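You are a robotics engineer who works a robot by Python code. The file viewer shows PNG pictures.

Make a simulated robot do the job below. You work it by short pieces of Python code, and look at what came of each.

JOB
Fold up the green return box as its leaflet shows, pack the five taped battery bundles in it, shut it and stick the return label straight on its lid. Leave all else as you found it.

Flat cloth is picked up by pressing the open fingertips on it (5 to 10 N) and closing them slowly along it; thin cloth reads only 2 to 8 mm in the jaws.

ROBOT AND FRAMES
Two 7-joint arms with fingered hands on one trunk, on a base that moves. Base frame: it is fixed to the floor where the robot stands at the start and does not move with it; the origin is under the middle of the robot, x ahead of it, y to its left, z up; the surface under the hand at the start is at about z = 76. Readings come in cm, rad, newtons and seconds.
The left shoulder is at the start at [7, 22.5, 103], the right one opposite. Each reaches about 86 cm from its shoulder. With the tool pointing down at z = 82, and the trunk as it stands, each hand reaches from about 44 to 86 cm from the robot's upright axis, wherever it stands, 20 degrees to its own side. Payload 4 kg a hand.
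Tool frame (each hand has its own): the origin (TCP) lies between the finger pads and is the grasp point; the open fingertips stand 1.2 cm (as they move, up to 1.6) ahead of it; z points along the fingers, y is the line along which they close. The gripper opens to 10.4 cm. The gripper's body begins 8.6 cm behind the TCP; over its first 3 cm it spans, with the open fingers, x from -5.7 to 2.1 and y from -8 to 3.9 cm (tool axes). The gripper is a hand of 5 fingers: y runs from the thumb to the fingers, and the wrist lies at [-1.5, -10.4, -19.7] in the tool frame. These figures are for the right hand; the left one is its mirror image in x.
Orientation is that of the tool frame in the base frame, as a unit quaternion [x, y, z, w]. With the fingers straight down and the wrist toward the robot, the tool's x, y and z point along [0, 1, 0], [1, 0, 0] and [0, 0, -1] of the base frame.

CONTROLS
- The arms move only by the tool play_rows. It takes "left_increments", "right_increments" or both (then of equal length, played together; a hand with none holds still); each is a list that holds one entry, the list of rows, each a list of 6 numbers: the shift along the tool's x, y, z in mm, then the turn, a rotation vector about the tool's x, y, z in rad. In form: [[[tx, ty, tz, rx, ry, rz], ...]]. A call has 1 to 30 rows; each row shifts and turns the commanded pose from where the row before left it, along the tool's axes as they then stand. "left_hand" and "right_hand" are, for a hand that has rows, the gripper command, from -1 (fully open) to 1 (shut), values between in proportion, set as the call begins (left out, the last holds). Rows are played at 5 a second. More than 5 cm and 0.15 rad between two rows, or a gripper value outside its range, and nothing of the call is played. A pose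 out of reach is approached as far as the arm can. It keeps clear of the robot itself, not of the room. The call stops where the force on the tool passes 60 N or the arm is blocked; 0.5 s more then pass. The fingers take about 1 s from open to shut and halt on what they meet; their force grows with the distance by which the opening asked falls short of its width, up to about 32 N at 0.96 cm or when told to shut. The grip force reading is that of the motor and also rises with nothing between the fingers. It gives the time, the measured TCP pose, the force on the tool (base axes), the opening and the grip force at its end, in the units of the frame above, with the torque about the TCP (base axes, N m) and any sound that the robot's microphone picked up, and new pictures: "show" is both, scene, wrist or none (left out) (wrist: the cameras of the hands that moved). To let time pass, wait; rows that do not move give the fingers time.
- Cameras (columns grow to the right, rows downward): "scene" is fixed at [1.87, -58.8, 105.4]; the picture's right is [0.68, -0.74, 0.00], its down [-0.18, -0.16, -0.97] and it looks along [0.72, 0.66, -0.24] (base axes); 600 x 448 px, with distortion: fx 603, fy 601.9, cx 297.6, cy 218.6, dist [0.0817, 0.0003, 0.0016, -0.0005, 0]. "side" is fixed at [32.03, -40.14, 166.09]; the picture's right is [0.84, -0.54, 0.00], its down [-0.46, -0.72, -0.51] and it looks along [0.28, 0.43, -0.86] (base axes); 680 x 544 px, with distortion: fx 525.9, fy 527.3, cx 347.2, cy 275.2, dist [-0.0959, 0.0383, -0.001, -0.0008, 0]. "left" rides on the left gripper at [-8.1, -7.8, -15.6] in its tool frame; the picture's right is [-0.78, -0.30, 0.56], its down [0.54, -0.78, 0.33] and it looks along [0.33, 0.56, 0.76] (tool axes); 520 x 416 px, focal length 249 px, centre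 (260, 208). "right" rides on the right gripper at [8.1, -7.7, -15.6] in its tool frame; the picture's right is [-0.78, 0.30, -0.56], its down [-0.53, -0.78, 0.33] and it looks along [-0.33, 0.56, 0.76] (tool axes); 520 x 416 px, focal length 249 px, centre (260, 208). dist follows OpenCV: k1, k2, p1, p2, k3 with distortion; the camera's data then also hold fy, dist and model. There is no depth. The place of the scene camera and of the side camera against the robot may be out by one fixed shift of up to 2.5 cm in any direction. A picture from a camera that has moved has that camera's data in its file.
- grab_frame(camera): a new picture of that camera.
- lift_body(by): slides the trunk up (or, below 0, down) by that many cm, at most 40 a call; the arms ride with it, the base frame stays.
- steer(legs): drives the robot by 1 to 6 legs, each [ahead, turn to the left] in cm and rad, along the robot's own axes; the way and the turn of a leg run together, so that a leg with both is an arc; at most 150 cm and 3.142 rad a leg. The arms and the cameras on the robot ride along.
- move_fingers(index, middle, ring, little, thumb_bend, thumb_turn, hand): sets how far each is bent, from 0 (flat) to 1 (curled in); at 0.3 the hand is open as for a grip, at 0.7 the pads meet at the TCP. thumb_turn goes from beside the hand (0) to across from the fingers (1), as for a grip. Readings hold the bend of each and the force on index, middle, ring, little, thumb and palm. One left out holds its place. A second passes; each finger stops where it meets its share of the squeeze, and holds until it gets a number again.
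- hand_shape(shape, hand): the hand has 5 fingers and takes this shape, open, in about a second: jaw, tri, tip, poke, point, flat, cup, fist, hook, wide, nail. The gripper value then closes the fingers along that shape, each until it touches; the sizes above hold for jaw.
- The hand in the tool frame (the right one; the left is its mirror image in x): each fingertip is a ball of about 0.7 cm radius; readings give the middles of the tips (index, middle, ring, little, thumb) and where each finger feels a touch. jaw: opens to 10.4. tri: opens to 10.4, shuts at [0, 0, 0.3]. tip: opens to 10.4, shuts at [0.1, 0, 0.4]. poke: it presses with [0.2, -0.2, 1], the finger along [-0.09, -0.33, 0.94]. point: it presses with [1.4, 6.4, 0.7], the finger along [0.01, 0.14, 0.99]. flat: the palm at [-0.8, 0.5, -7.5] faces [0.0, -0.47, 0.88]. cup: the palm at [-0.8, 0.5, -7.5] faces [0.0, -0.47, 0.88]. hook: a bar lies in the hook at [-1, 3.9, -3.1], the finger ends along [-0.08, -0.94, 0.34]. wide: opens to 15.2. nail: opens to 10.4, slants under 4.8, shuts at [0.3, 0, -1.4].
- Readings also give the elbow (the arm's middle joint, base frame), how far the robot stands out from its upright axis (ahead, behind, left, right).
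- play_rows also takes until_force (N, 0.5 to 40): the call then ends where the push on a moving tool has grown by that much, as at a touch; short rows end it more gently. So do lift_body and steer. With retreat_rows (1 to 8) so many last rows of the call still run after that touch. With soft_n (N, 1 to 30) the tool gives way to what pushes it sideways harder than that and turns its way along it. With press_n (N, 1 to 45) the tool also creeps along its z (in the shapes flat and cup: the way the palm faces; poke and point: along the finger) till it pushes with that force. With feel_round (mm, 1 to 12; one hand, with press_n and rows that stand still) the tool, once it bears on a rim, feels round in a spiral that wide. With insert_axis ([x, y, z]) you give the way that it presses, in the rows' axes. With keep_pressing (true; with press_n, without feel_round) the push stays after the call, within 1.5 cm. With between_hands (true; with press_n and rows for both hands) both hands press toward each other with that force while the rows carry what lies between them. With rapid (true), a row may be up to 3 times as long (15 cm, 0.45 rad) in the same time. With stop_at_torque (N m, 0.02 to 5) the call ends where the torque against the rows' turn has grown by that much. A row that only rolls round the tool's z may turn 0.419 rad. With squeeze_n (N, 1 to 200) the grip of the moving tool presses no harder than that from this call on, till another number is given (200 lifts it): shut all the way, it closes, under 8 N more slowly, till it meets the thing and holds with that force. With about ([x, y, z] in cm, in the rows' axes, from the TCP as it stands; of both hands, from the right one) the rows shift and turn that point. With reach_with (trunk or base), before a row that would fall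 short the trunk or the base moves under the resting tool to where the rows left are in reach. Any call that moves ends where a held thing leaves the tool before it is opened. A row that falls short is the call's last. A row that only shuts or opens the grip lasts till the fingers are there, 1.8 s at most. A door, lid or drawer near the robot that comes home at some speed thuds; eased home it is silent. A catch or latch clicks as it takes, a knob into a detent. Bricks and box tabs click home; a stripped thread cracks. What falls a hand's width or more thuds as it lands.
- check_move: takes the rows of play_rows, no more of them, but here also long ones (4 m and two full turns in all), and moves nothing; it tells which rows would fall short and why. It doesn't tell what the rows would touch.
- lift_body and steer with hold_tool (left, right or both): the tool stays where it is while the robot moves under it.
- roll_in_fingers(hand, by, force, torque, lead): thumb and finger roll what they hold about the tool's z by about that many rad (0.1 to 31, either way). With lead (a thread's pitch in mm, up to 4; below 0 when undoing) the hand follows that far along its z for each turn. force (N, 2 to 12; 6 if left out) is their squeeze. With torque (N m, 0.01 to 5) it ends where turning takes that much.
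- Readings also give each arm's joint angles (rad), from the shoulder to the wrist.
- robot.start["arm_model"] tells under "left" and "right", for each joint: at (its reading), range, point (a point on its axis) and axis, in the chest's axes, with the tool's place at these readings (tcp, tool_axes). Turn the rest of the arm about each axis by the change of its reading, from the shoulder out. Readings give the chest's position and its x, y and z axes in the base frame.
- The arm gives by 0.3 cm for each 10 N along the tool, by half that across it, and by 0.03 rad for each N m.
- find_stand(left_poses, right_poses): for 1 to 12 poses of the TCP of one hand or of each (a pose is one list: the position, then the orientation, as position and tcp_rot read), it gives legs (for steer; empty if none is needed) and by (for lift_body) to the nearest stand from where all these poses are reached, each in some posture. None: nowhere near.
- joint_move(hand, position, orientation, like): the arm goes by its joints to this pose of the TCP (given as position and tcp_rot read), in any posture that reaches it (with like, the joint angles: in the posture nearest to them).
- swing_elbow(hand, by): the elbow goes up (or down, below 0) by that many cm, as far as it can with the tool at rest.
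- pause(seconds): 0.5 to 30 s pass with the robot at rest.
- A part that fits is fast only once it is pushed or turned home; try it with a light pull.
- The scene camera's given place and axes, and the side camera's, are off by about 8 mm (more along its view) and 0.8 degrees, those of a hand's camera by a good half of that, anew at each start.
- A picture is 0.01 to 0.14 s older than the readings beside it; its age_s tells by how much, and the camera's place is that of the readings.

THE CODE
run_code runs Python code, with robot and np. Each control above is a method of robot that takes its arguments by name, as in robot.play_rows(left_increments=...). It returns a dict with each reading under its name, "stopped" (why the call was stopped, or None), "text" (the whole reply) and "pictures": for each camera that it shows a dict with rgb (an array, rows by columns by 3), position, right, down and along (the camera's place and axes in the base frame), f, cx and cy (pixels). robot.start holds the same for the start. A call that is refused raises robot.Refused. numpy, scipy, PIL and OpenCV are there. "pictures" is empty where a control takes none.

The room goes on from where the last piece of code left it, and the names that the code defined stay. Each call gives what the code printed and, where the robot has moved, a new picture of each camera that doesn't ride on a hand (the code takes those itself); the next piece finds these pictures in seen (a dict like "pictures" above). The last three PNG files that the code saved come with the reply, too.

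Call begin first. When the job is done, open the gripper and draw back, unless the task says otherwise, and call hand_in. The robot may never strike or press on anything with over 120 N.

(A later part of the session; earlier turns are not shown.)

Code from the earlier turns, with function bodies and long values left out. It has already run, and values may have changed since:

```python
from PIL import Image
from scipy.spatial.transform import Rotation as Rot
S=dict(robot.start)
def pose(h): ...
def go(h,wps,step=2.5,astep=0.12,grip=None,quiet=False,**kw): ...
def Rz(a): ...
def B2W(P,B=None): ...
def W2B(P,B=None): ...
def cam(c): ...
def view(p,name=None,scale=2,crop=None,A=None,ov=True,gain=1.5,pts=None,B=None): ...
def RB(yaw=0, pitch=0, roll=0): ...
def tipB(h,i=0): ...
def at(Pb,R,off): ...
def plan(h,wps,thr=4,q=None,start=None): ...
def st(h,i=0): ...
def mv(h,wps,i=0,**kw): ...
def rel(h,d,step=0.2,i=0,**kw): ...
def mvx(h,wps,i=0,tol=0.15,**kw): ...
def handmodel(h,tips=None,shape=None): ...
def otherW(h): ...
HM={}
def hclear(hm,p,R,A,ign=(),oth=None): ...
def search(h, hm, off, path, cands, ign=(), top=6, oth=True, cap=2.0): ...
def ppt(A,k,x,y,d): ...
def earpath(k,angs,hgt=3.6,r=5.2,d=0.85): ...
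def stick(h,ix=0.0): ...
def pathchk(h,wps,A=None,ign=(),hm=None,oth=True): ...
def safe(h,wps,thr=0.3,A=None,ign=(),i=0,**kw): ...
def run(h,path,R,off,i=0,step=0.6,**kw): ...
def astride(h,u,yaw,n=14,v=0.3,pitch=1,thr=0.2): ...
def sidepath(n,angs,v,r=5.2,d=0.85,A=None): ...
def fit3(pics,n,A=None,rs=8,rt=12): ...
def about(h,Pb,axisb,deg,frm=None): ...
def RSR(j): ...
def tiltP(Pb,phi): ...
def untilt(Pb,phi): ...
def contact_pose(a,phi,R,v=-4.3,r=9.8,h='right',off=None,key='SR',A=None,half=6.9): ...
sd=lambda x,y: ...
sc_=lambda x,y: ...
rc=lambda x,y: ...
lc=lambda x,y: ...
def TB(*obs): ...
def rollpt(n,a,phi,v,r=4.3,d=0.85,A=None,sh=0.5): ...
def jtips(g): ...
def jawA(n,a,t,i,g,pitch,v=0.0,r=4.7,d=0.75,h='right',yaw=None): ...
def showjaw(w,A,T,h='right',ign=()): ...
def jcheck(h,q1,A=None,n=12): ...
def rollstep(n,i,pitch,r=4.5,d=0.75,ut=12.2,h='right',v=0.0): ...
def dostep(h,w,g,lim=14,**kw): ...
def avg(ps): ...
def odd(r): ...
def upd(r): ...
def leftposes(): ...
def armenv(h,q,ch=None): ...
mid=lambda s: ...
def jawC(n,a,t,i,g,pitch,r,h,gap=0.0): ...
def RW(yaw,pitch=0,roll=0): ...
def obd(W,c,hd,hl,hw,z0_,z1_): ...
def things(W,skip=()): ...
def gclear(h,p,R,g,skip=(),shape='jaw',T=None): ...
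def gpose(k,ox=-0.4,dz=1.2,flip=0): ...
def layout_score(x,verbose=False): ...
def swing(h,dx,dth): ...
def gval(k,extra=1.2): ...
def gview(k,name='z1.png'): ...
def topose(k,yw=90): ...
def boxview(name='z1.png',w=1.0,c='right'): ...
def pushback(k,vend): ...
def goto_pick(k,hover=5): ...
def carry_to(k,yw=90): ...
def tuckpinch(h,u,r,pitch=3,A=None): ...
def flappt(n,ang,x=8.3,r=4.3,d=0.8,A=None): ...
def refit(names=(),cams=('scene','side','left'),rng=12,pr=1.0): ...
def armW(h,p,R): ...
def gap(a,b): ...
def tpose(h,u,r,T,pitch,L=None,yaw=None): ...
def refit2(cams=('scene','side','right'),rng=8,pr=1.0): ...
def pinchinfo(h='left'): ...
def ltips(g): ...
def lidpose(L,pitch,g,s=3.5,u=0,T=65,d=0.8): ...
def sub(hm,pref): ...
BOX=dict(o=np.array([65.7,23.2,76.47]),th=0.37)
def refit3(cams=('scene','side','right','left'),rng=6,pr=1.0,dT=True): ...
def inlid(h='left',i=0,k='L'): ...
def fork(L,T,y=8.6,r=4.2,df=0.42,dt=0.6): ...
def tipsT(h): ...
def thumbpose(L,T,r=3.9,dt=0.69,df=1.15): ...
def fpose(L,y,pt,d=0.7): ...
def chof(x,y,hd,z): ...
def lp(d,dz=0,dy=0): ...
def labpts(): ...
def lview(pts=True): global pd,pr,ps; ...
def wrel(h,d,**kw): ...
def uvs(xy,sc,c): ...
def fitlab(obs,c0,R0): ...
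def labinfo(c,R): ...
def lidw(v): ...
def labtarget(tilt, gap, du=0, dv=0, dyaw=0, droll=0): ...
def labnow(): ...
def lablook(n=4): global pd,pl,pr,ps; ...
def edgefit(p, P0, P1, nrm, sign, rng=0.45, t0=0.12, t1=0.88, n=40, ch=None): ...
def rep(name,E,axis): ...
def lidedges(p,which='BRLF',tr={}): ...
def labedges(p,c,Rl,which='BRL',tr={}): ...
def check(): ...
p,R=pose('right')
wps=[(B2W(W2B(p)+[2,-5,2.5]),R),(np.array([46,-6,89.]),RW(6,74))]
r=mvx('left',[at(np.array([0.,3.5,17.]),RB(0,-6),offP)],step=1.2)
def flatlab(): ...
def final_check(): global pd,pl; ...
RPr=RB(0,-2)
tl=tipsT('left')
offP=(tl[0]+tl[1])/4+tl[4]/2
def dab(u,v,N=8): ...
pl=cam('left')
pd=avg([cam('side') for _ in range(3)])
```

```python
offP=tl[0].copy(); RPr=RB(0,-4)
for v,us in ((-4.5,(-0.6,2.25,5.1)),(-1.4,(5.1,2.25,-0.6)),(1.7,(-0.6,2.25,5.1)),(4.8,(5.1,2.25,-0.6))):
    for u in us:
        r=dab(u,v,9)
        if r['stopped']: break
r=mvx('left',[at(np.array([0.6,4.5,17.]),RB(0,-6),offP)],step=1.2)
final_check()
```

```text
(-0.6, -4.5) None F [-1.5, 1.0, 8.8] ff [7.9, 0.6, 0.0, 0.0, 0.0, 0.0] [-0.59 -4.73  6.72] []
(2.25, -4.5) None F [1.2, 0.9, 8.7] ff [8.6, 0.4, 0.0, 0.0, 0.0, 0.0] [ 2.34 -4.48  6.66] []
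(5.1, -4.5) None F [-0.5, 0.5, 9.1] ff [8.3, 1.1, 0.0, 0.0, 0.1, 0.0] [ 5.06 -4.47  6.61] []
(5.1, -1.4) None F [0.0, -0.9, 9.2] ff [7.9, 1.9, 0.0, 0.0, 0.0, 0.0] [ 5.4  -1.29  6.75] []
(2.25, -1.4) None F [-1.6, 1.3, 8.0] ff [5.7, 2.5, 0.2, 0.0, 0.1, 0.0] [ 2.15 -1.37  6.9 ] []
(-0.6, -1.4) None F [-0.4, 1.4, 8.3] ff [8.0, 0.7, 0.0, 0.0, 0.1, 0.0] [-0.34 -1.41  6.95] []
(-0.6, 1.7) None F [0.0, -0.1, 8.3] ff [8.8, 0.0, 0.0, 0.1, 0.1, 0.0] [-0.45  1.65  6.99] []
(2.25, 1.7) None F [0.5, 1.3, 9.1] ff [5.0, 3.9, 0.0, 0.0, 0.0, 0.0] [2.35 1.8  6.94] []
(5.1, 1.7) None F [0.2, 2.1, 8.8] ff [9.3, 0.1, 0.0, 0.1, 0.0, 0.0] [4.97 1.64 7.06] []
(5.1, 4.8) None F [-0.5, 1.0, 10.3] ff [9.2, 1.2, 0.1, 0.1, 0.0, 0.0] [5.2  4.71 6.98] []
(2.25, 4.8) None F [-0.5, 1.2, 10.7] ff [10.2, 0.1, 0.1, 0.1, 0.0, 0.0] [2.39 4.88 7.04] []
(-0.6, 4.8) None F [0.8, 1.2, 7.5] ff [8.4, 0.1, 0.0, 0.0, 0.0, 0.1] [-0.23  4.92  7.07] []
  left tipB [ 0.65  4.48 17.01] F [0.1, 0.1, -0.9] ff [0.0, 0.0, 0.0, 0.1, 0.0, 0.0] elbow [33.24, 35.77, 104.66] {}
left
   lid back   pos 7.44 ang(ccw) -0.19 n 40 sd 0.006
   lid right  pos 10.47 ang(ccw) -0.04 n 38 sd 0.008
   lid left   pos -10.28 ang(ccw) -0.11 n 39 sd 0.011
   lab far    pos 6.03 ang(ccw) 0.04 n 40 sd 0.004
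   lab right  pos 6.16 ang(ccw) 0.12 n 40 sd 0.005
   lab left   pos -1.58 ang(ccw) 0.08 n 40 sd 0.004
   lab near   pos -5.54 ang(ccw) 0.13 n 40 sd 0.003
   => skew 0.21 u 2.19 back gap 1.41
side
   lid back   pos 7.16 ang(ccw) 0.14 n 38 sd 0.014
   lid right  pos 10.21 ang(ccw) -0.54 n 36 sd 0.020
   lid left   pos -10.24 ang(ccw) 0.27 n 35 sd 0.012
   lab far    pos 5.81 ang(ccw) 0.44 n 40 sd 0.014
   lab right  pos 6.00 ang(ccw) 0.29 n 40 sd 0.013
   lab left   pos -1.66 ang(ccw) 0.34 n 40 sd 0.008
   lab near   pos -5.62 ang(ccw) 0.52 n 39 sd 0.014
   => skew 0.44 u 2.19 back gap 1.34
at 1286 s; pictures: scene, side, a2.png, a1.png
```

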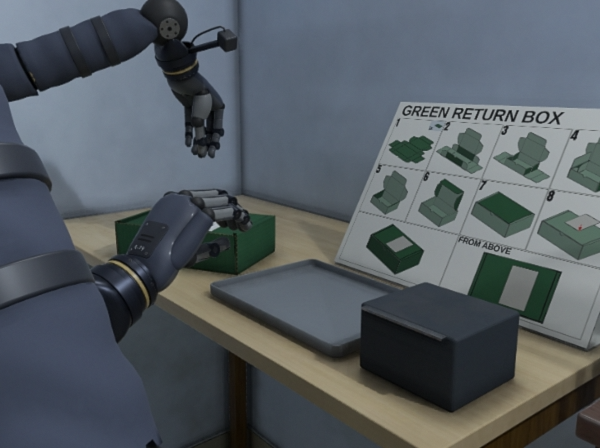

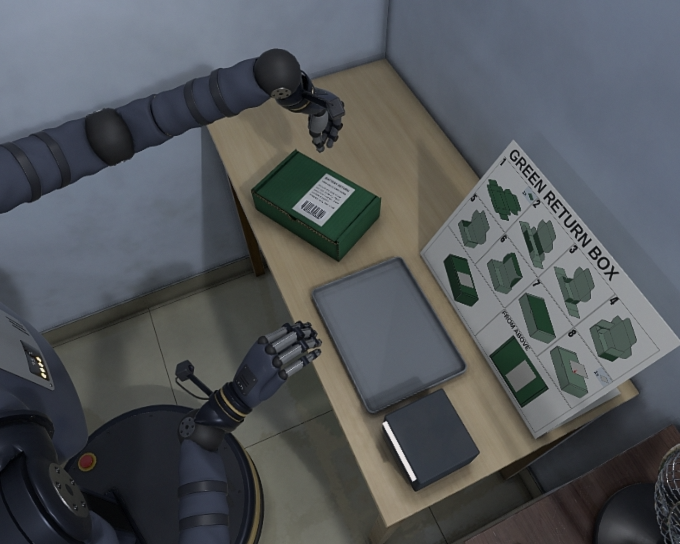

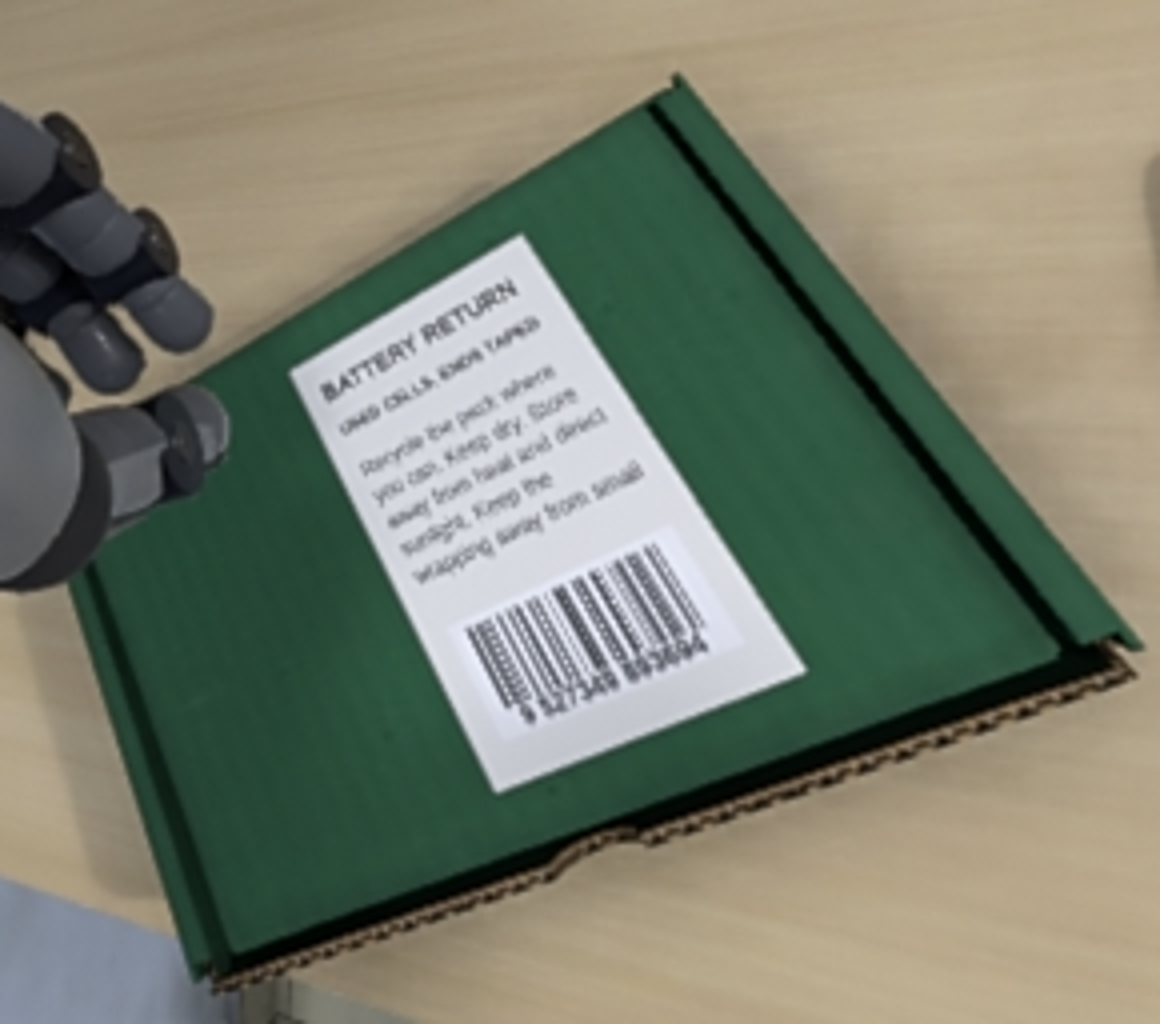

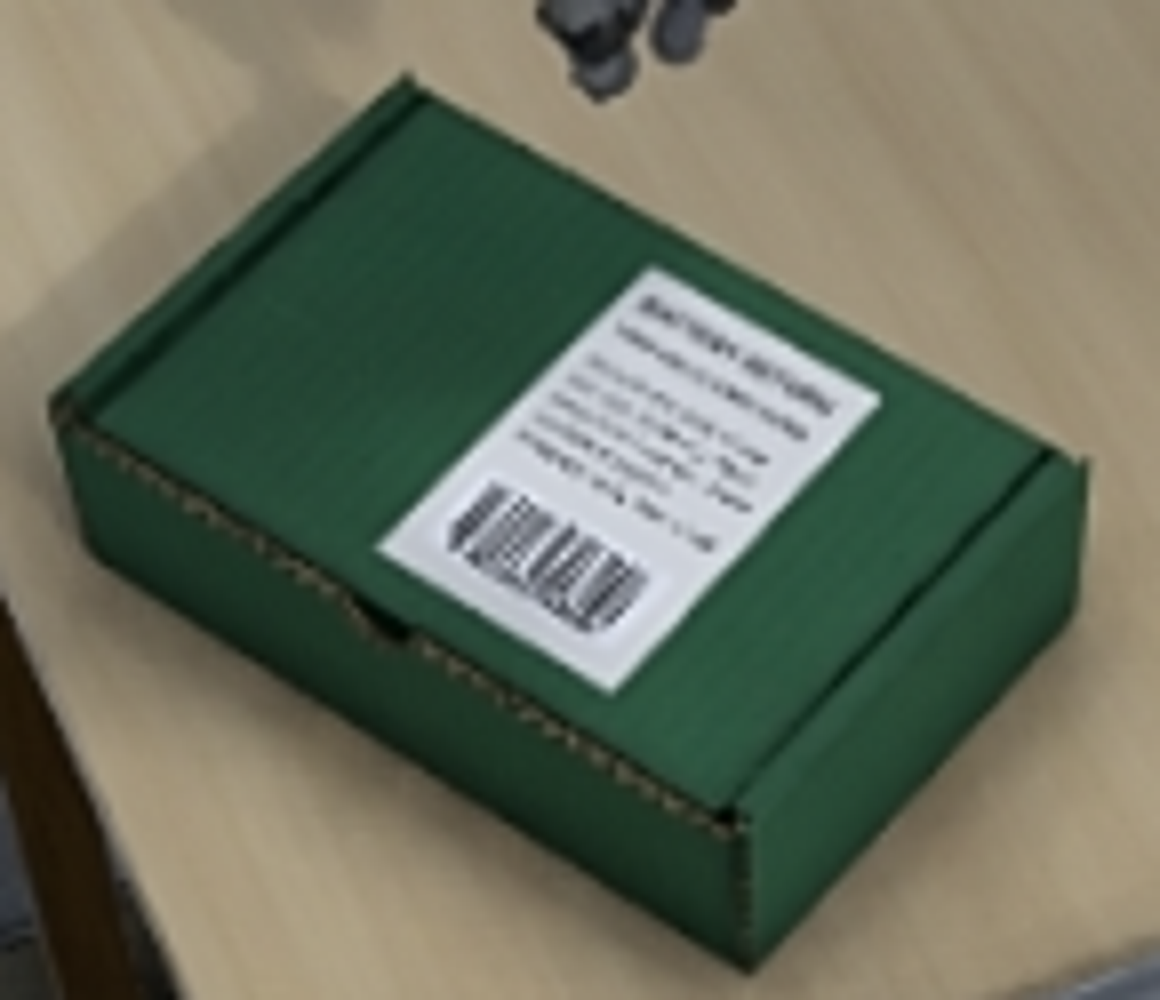

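```python
w=lidw(0.5)+0.75
go('left',[at(np.array([2.25,0.6,w+1.3]),RPr,offP)],step=1.2,quiet=True)
go('left',[at(np.array([2.25,0.6,w+0.2]),RPr,offP)],step=0.4,quiet=True)
Rt=pose('left')[1]; ax=[float(x) for x in Rt.inv().apply([0,0,-1.])]; dv=Rt.inv().apply(B2W([0,-0.08,0])-BOX['o'])*10
r=upd(robot.play_rows(left_increments=[[[0]*6]*8+[[float(x) for x in dv]+[0,0,0]]*9],press_n=2.2,insert_axis=ax)); print(r['stopped'],odd(r)); st('left')
p,R=pose('left'); go('left',[(p+[0,0,2],R)],step=0.4,quiet=True)
r=mvx('left',[at(np.array([0.6,4.5,17.]),RB(0,-6),offP)],step=1.2)
final_check()
```

```text
None []
  left tipB [ 2.31 -0.12  7.  ] F [0.2, 0.5, 3.4] ff [3.1, 0.0, 0.0, 0.0, 0.1, 0.0] elbow [30.18, 36.39, 98.39] {}
  left tipB [ 0.46  4.41 17.05] F [0.1, 0.1, 0.7] ff [0.0, 0.0, 0.0, 0.1, 0.0, 0.0] elbow [33.51, 36.13, 104.32] {}
left
   lid back   pos 7.36 ang(ccw) -0.02 n 40 sd 0.007
   lid right  pos 10.30 ang(ccw) 0.14 n 39 sd 0.007
   lid left   pos -10.50 ang(ccw) 0.03 n 39 sd 0.012
   lab far    pos 5.95 ang(ccw) 0.21 n 40 sd 0.005
   lab right  pos 5.98 ang(ccw) 0.32 n 40 sd 0.006
   lab left   pos -1.78 ang(ccw) 0.28 n 40 sd 0.005
   lab near   pos -5.64 ang(ccw) 0.37 n 40 sd 0.004
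   => skew 0.24 u 2.20 back gap 1.40
side
   lid back   pos 7.16 ang(ccw) 0.14 n 39 sd 0.015
   lid right  pos 10.21 ang(ccw) -0.62 n 34 sd 0.016
   lid left   pos -10.24 ang(ccw) 0.23 n 36 sd 0.011
   lab far    pos 5.81 ang(ccw) 0.41 n 40 sd 0.014
   lab right  pos 6.00 ang(ccw) 0.29 n 40 sd 0.013
   lab left   pos -1.66 ang(ccw) 0.36 n 40 sd 0.007
   lab near   pos -5.62 ang(ccw) 0.54 n 39 sd 0.015
   => skew 0.48 u 2.18 back gap 1.34
at 1297 s; pictures: scene, side, a2.png, a1.png
```

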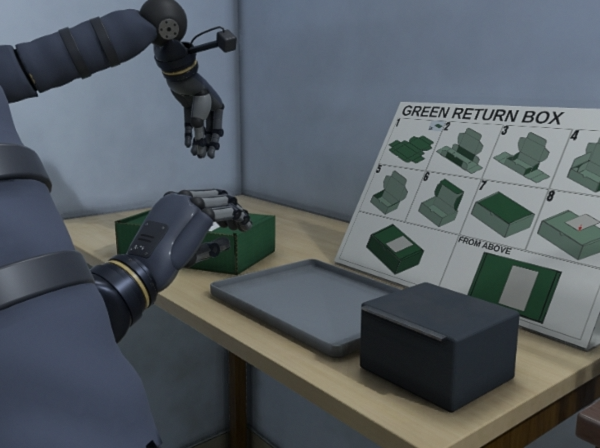

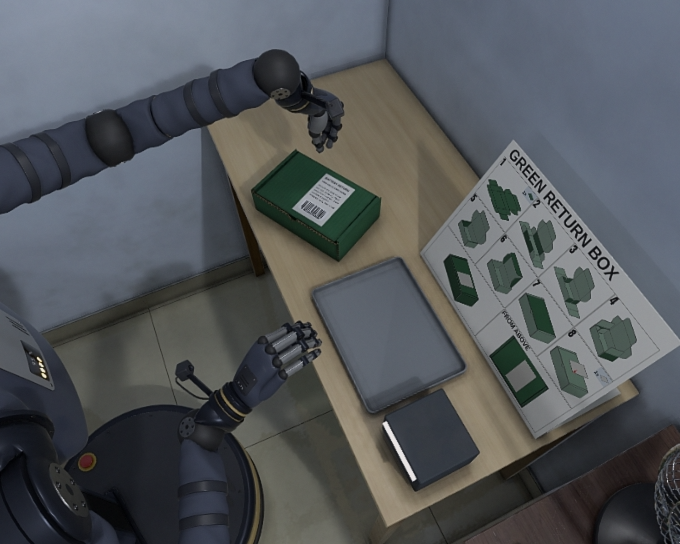

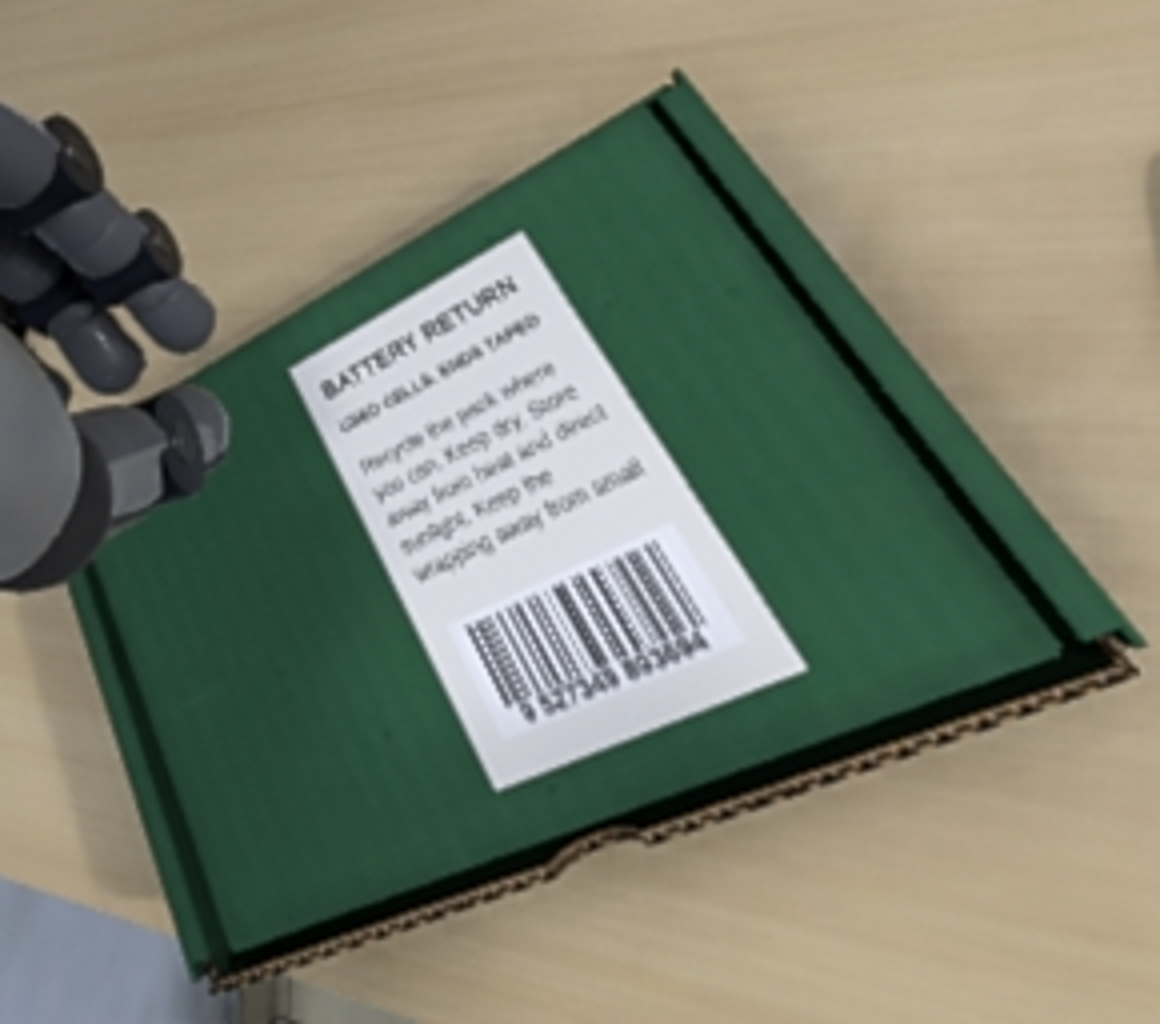

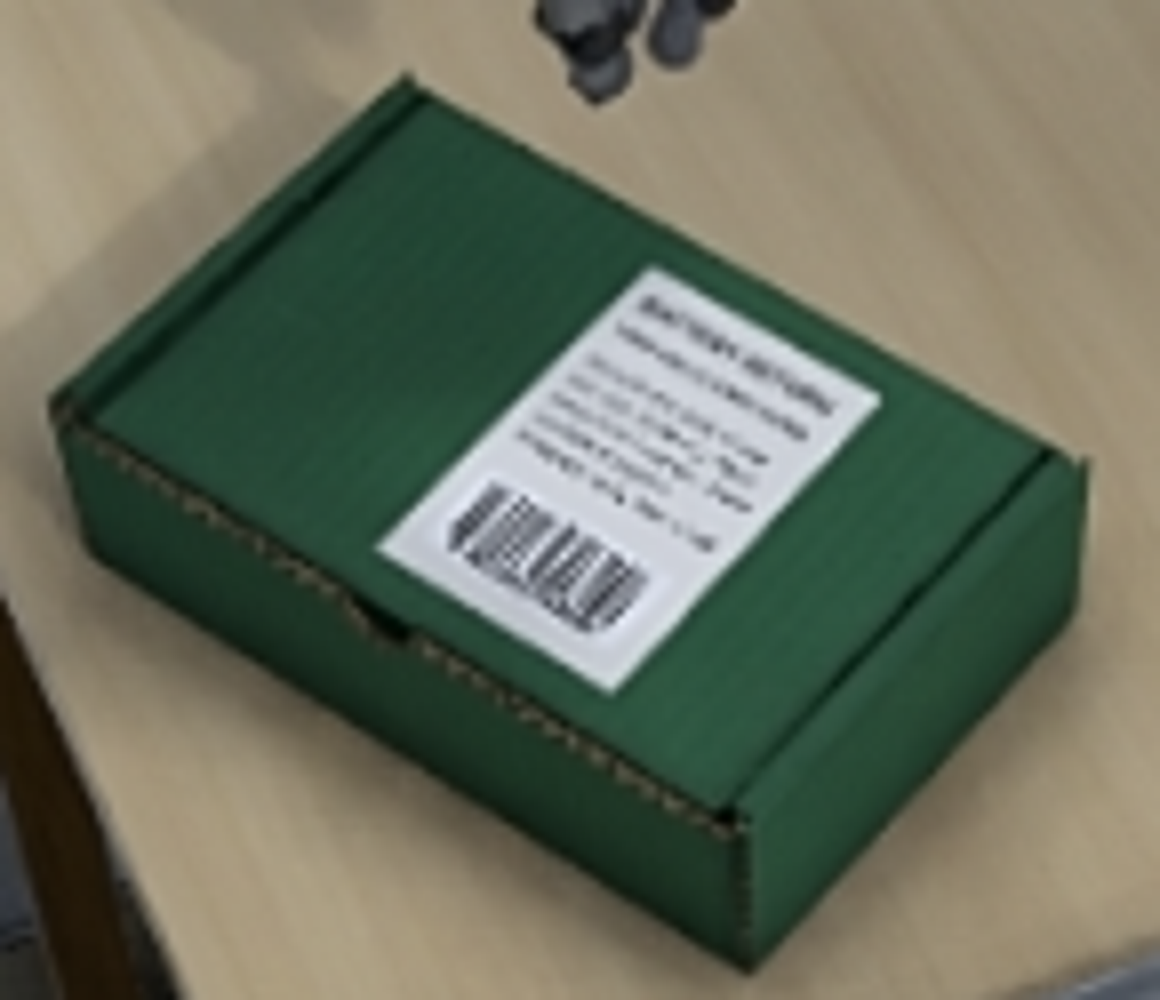

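```python
RPr=RB(0,-2)
for v in (0.3,-3.2,3.8):
    w=lidw(v)+0.75
    go('left',[at(np.array([2.6,v,w+1.3]),RPr,offP)],step=1.2,quiet=True)
    go('left',[at(np.array([2.6,v,w+0.3]),RPr,offP)],step=0.4,quiet=True)
    ax=[float(x) for x in pose('left')[1].inv().apply([0,0,-1.])]
    r=upd(robot.play_rows(left_increments=[[[0]*6]*16],press_n=14,insert_axis=ax))
    print(v,r['stopped'],S['left_contact_force'],S['left_finger forces'],tipB('left',0),odd(r))
    p,R=pose('left'); go('left',[(p+[0,0,2.0],R)],step=0.5,quiet=True)
    if r['stopped']: break
r=mvx('left',[at(np.array([0.6,4.5,17.]),RB(0,-6),offP)],step=1.2)
final_check()
```

```text
0.3 None [-3.2, 2.0, 14.4] [12.2, 2.5, 0.0, 0.0, 0.1, 0.1] [2.72 0.28 6.9 ] []
-3.2 None [0.0, 0.2, 13.1] [7.2, 6.2, 0.0, 0.1, 0.0, 0.0] [ 2.75 -3.16  6.86] []
3.8 None [-0.9, 1.1, 14.8] [11.2, 4.0, 0.1, 0.1, 0.0, 0.0] [2.82 3.67 6.97] []
  left tipB [ 0.84  4.55 16.66] F [0.6, 0.2, 0.6] ff [0.0, 0.0, 0.1, 0.1, 0.1, 0.0] elbow [33.76, 34.8, 104.1] {}
left
   lid back   pos 7.32 ang(ccw) -0.05 n 40 sd 0.008
   lid right  pos 10.52 ang(ccw) 0.05 n 39 sd 0.008
   lid left   pos -10.22 ang(ccw) -0.08 n 40 sd 0.012
   lab far    pos 5.91 ang(ccw) 0.16 n 40 sd 0.005
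   lab right  pos 6.20 ang(ccw) 0.27 n 40 sd 0.006
   lab left   pos -1.54 ang(ccw) 0.23 n 40 sd 0.005
   lab near   pos -5.65 ang(ccw) 0.30 n 40 sd 0.004
   => skew 0.27 u 2.18 back gap 1.41
side
   lid back   pos 7.16 ang(ccw) 0.13 n 38 sd 0.014
   lid right  pos 10.22 ang(ccw) -0.66 n 33 sd 0.015
   lid left   pos -10.23 ang(ccw) 0.25 n 38 sd 0.012
   lab far    pos 5.81 ang(ccw) 0.35 n 40 sd 0.014
   lab right  pos 6.01 ang(ccw) 0.21 n 39 sd 0.012
   lab left   pos -1.65 ang(ccw) 0.39 n 40 sd 0.008
   lab near   pos -5.62 ang(ccw) 0.53 n 39 sd 0.015
   => skew 0.47 u 2.19 back gap 1.35
at 1321 s; pictures: scene, side, a2.png, a1.png
```

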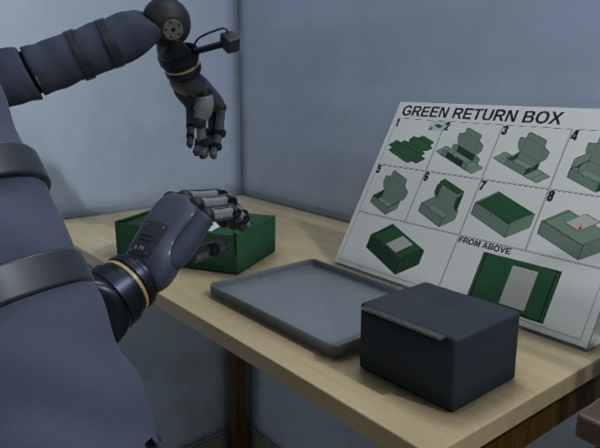

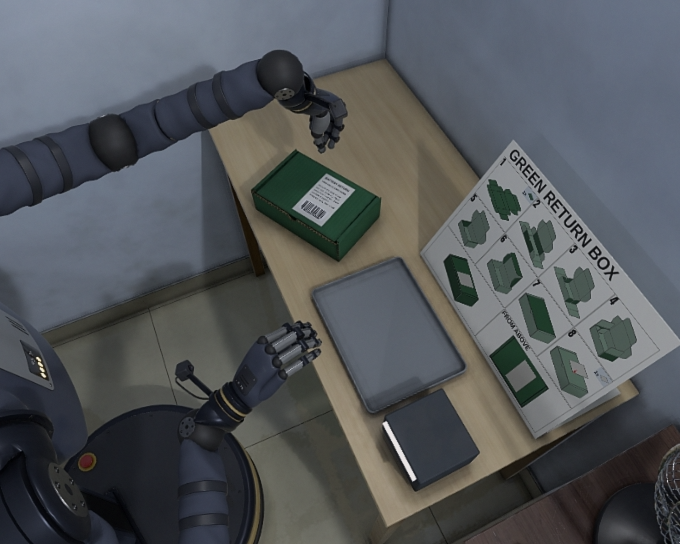

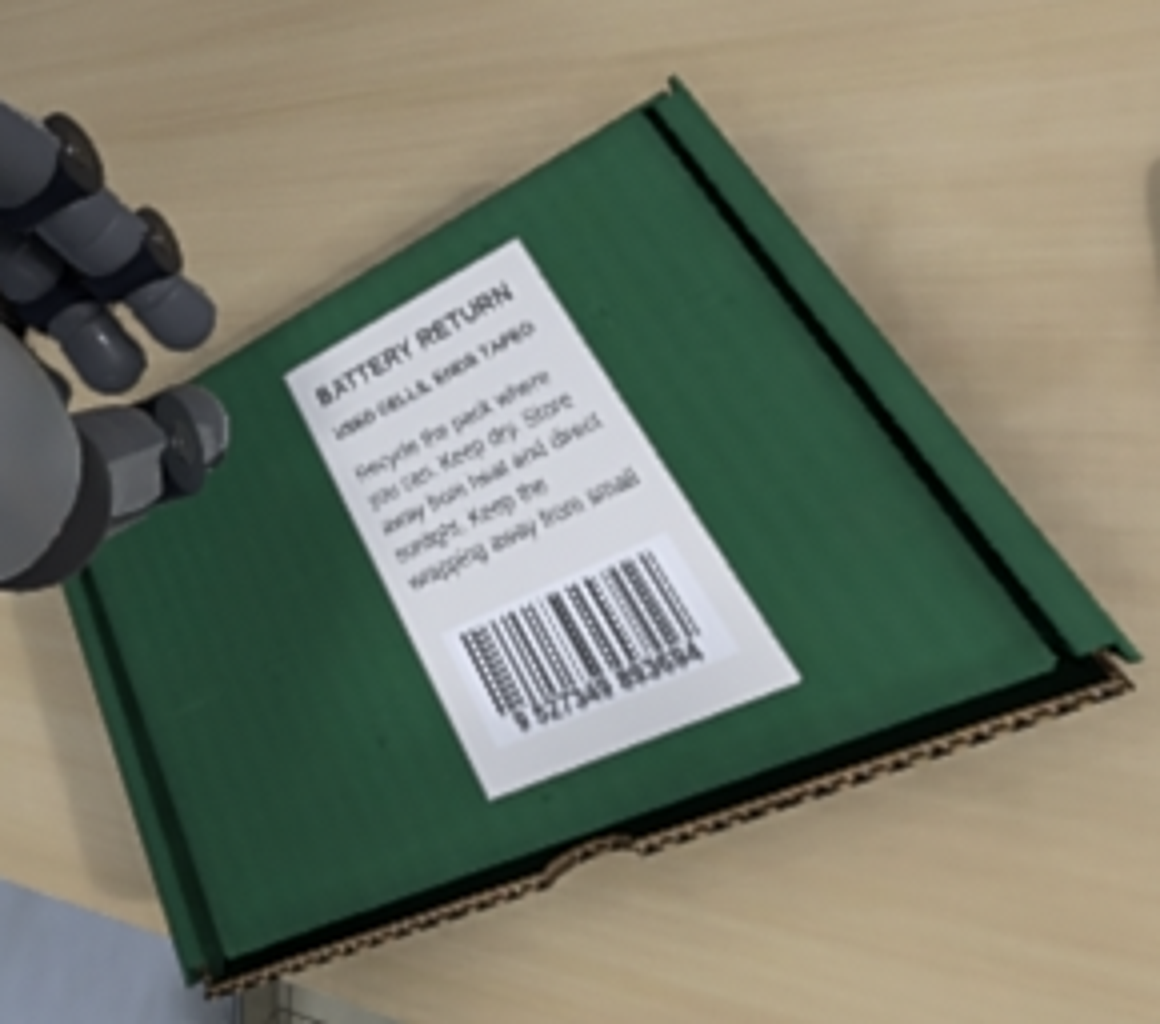

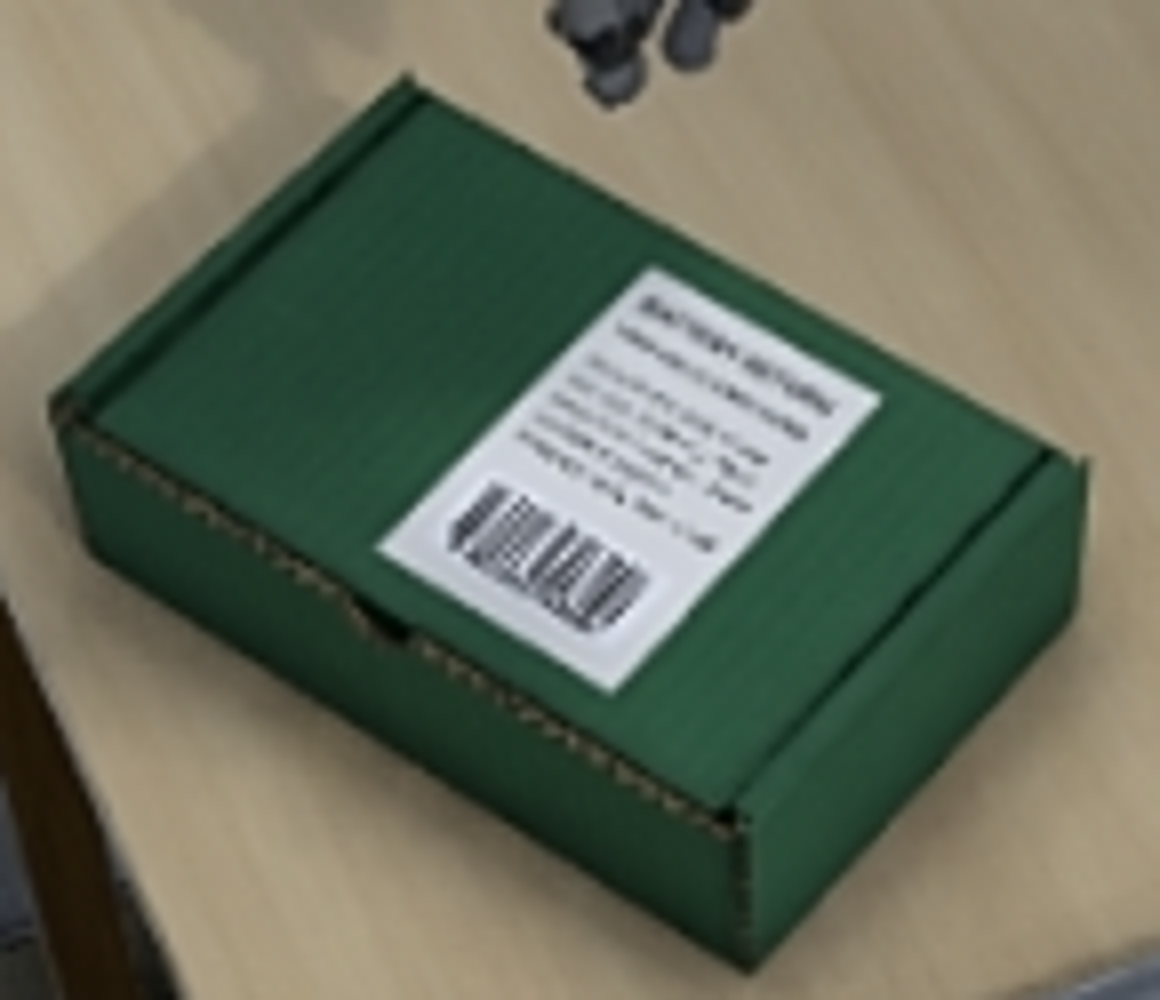

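```python
safe('left',[(B2W([-8,0,22]),RB(0,10)),(np.array([52,40,99.]),RW(15,25))],thr=2)
safe('right',[(np.array([41,-15,88.]),RW(2,80))],thr=2)
upd(robot.play_rows(left_increments=[[[0]*6]*6],right_increments=[[[0]*6]*6],left_hand=-1,right_hand=-1))
r=upd(robot.pause(seconds=15)); print(odd(r)); st('left'); st('right')
pd=avg([cam('side') for _ in range(3)]); ps=avg([cam('scene') for _ in range(3)])
s0=robot.start['pictures']
a=np.hstack([np.asarray(s0['side']['rgb'],float)[40:544,180:680],pd['rgb'][40:544,180:680]])
Image.fromarray(np.clip(a*1.3,0,255).astype(np.uint8)).resize((1400,706)).save('a1.png')
view(ps,'a2.png',6,(100,180,300,295),ov=False,gain=1.5)
view(pd,'a3.png',8,(245,140,390,265),ov=False,gain=1.3)
```

```text
path [(10.06, 'L', 'ixD'), (10.4, 'K', 'ixD'), (12.34, 'dL', 'ringD'), (12.42, 'iL', 'ringD')]
 plan left margin 0.33 err 0.00 {} q [ 0.59  1.11 -0.52  2.19  0.44 -1.23  0.98] elbow [ 10.63  54.67 103.42]
  left tipB [-19.83  -4.92  22.8 ] F [-1.2, -1.3, -0.1] ff [0.0, 0.1, 0.0, 0.0, 0.0, 0.0] elbow [10.55, 55.06, 103.84] {}
  refine
  left tipB [-19.76  -5.2   22.37] F [-0.8, 0.3, -0.3] ff [0.0, 0.0, 0.0, 0.1, 0.1, 0.0] elbow [10.76, 54.9, 103.67] {}
 path [(6.04, 'disp', 'litD'), (9.04, 'tray', 'thD'), (10.22, 'table', 'thP'), (23.01, 'F', 'ixD')]
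 plan right margin 0.42 err 0.00 {} q [-0.19  0.85 -0.97  2.08 -1.87 -1.37  2.04] elbow [  8.73 -43.99  92.39]
  right tipB [ 26.67 -35.23  12.49] F [0.4, -0.4, -0.8] ff [0.1, 0.0, 0.1, 0.0, 0.0, 0.1] elbow [8.13, -43.84, 92.25] {}
[]
  left tipB [-19.19  -0.9   24.57] F [-0.7, -0.5, -0.5] ff [0.0, 0.1, 0.0, 0.0, 0.0, 0.0] elbow [10.76, 54.9, 103.67] {}
  right tipB [ 26.84 -34.62  17.14] F [-0.1, 0.7, 0.2] ff [0.0, 0.0, 0.1, 0.0, 0.1, 0.1] elbow [8.51, -43.77, 92.21] {}
at 1351 s; pictures: scene, side, a1.png, a2.png, a3.png
```

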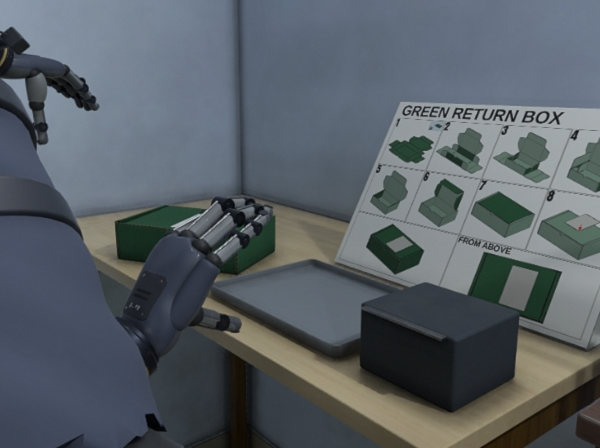

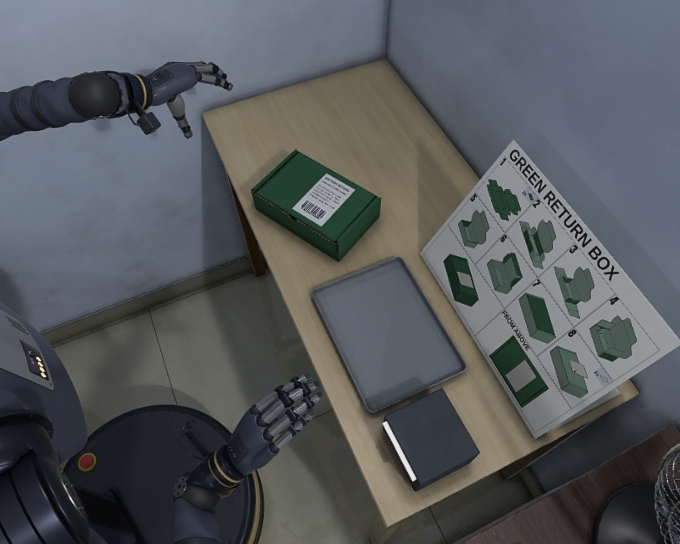

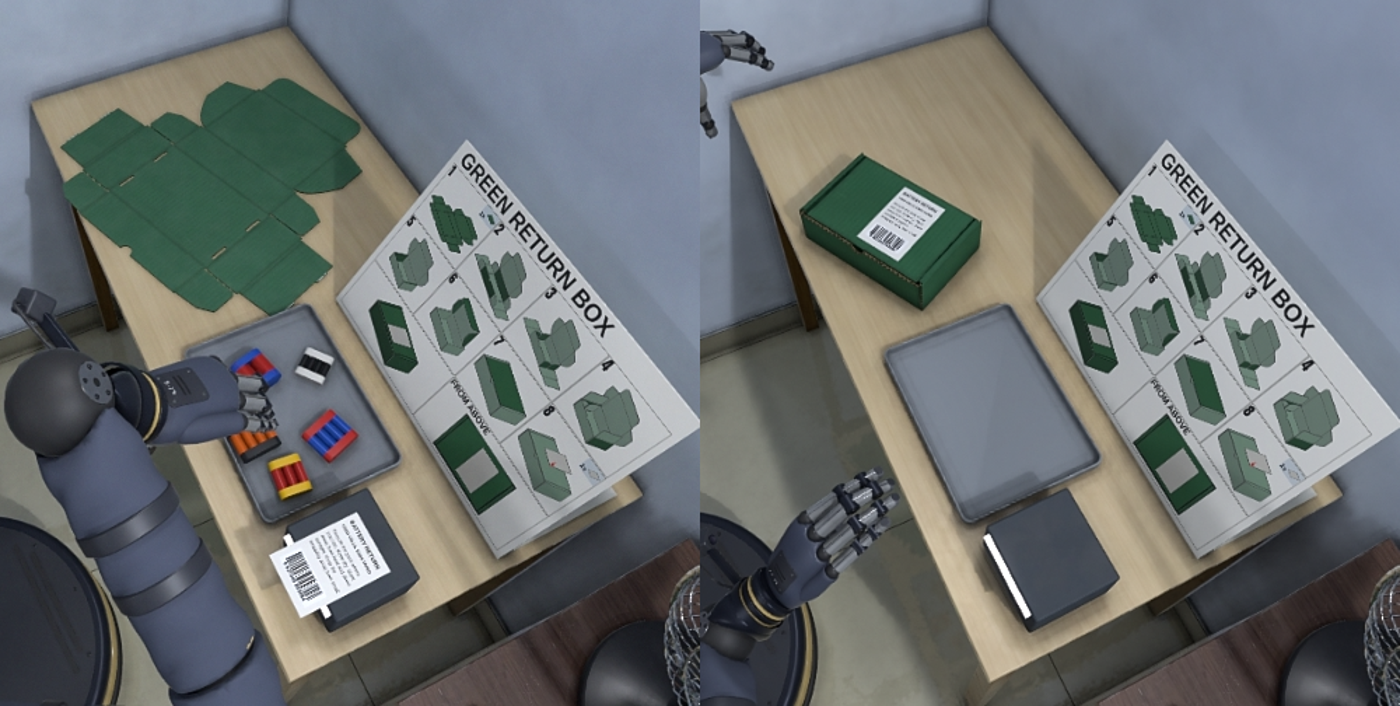

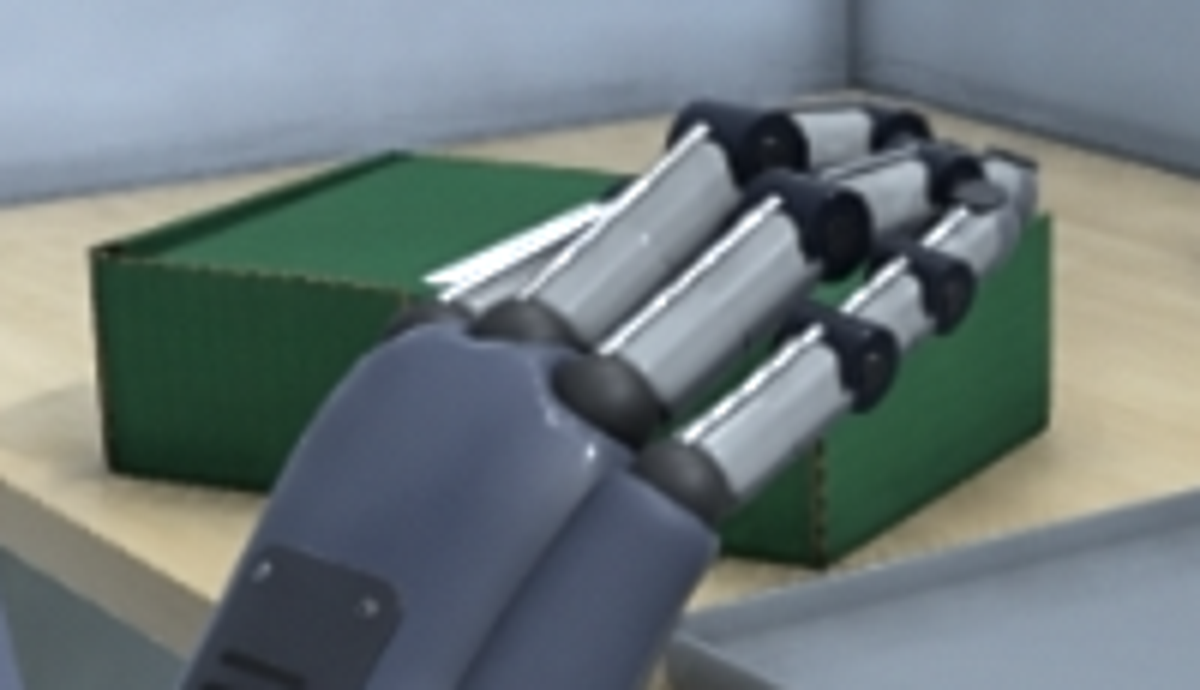

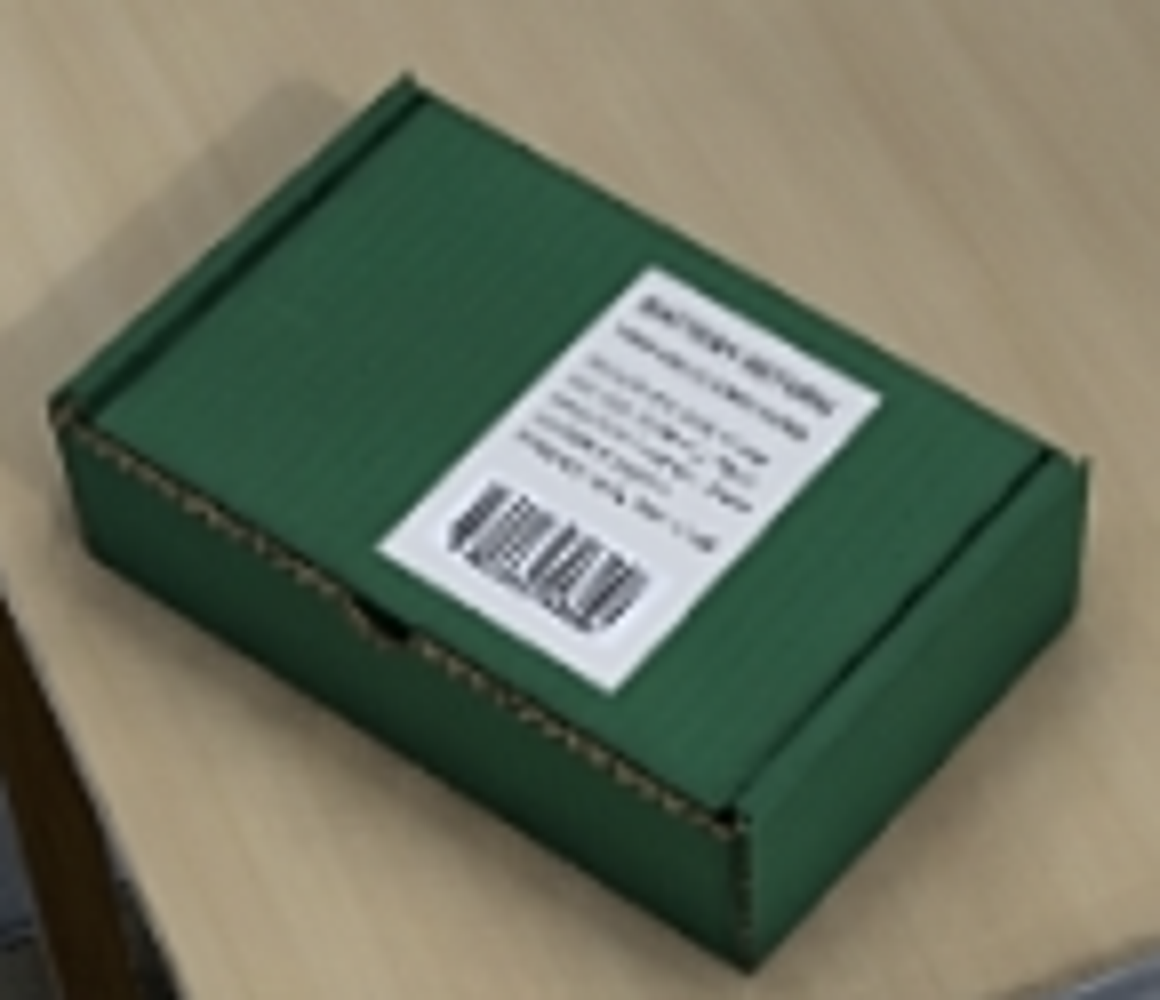

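Request:
hand_in()

```text
Handed in.
```

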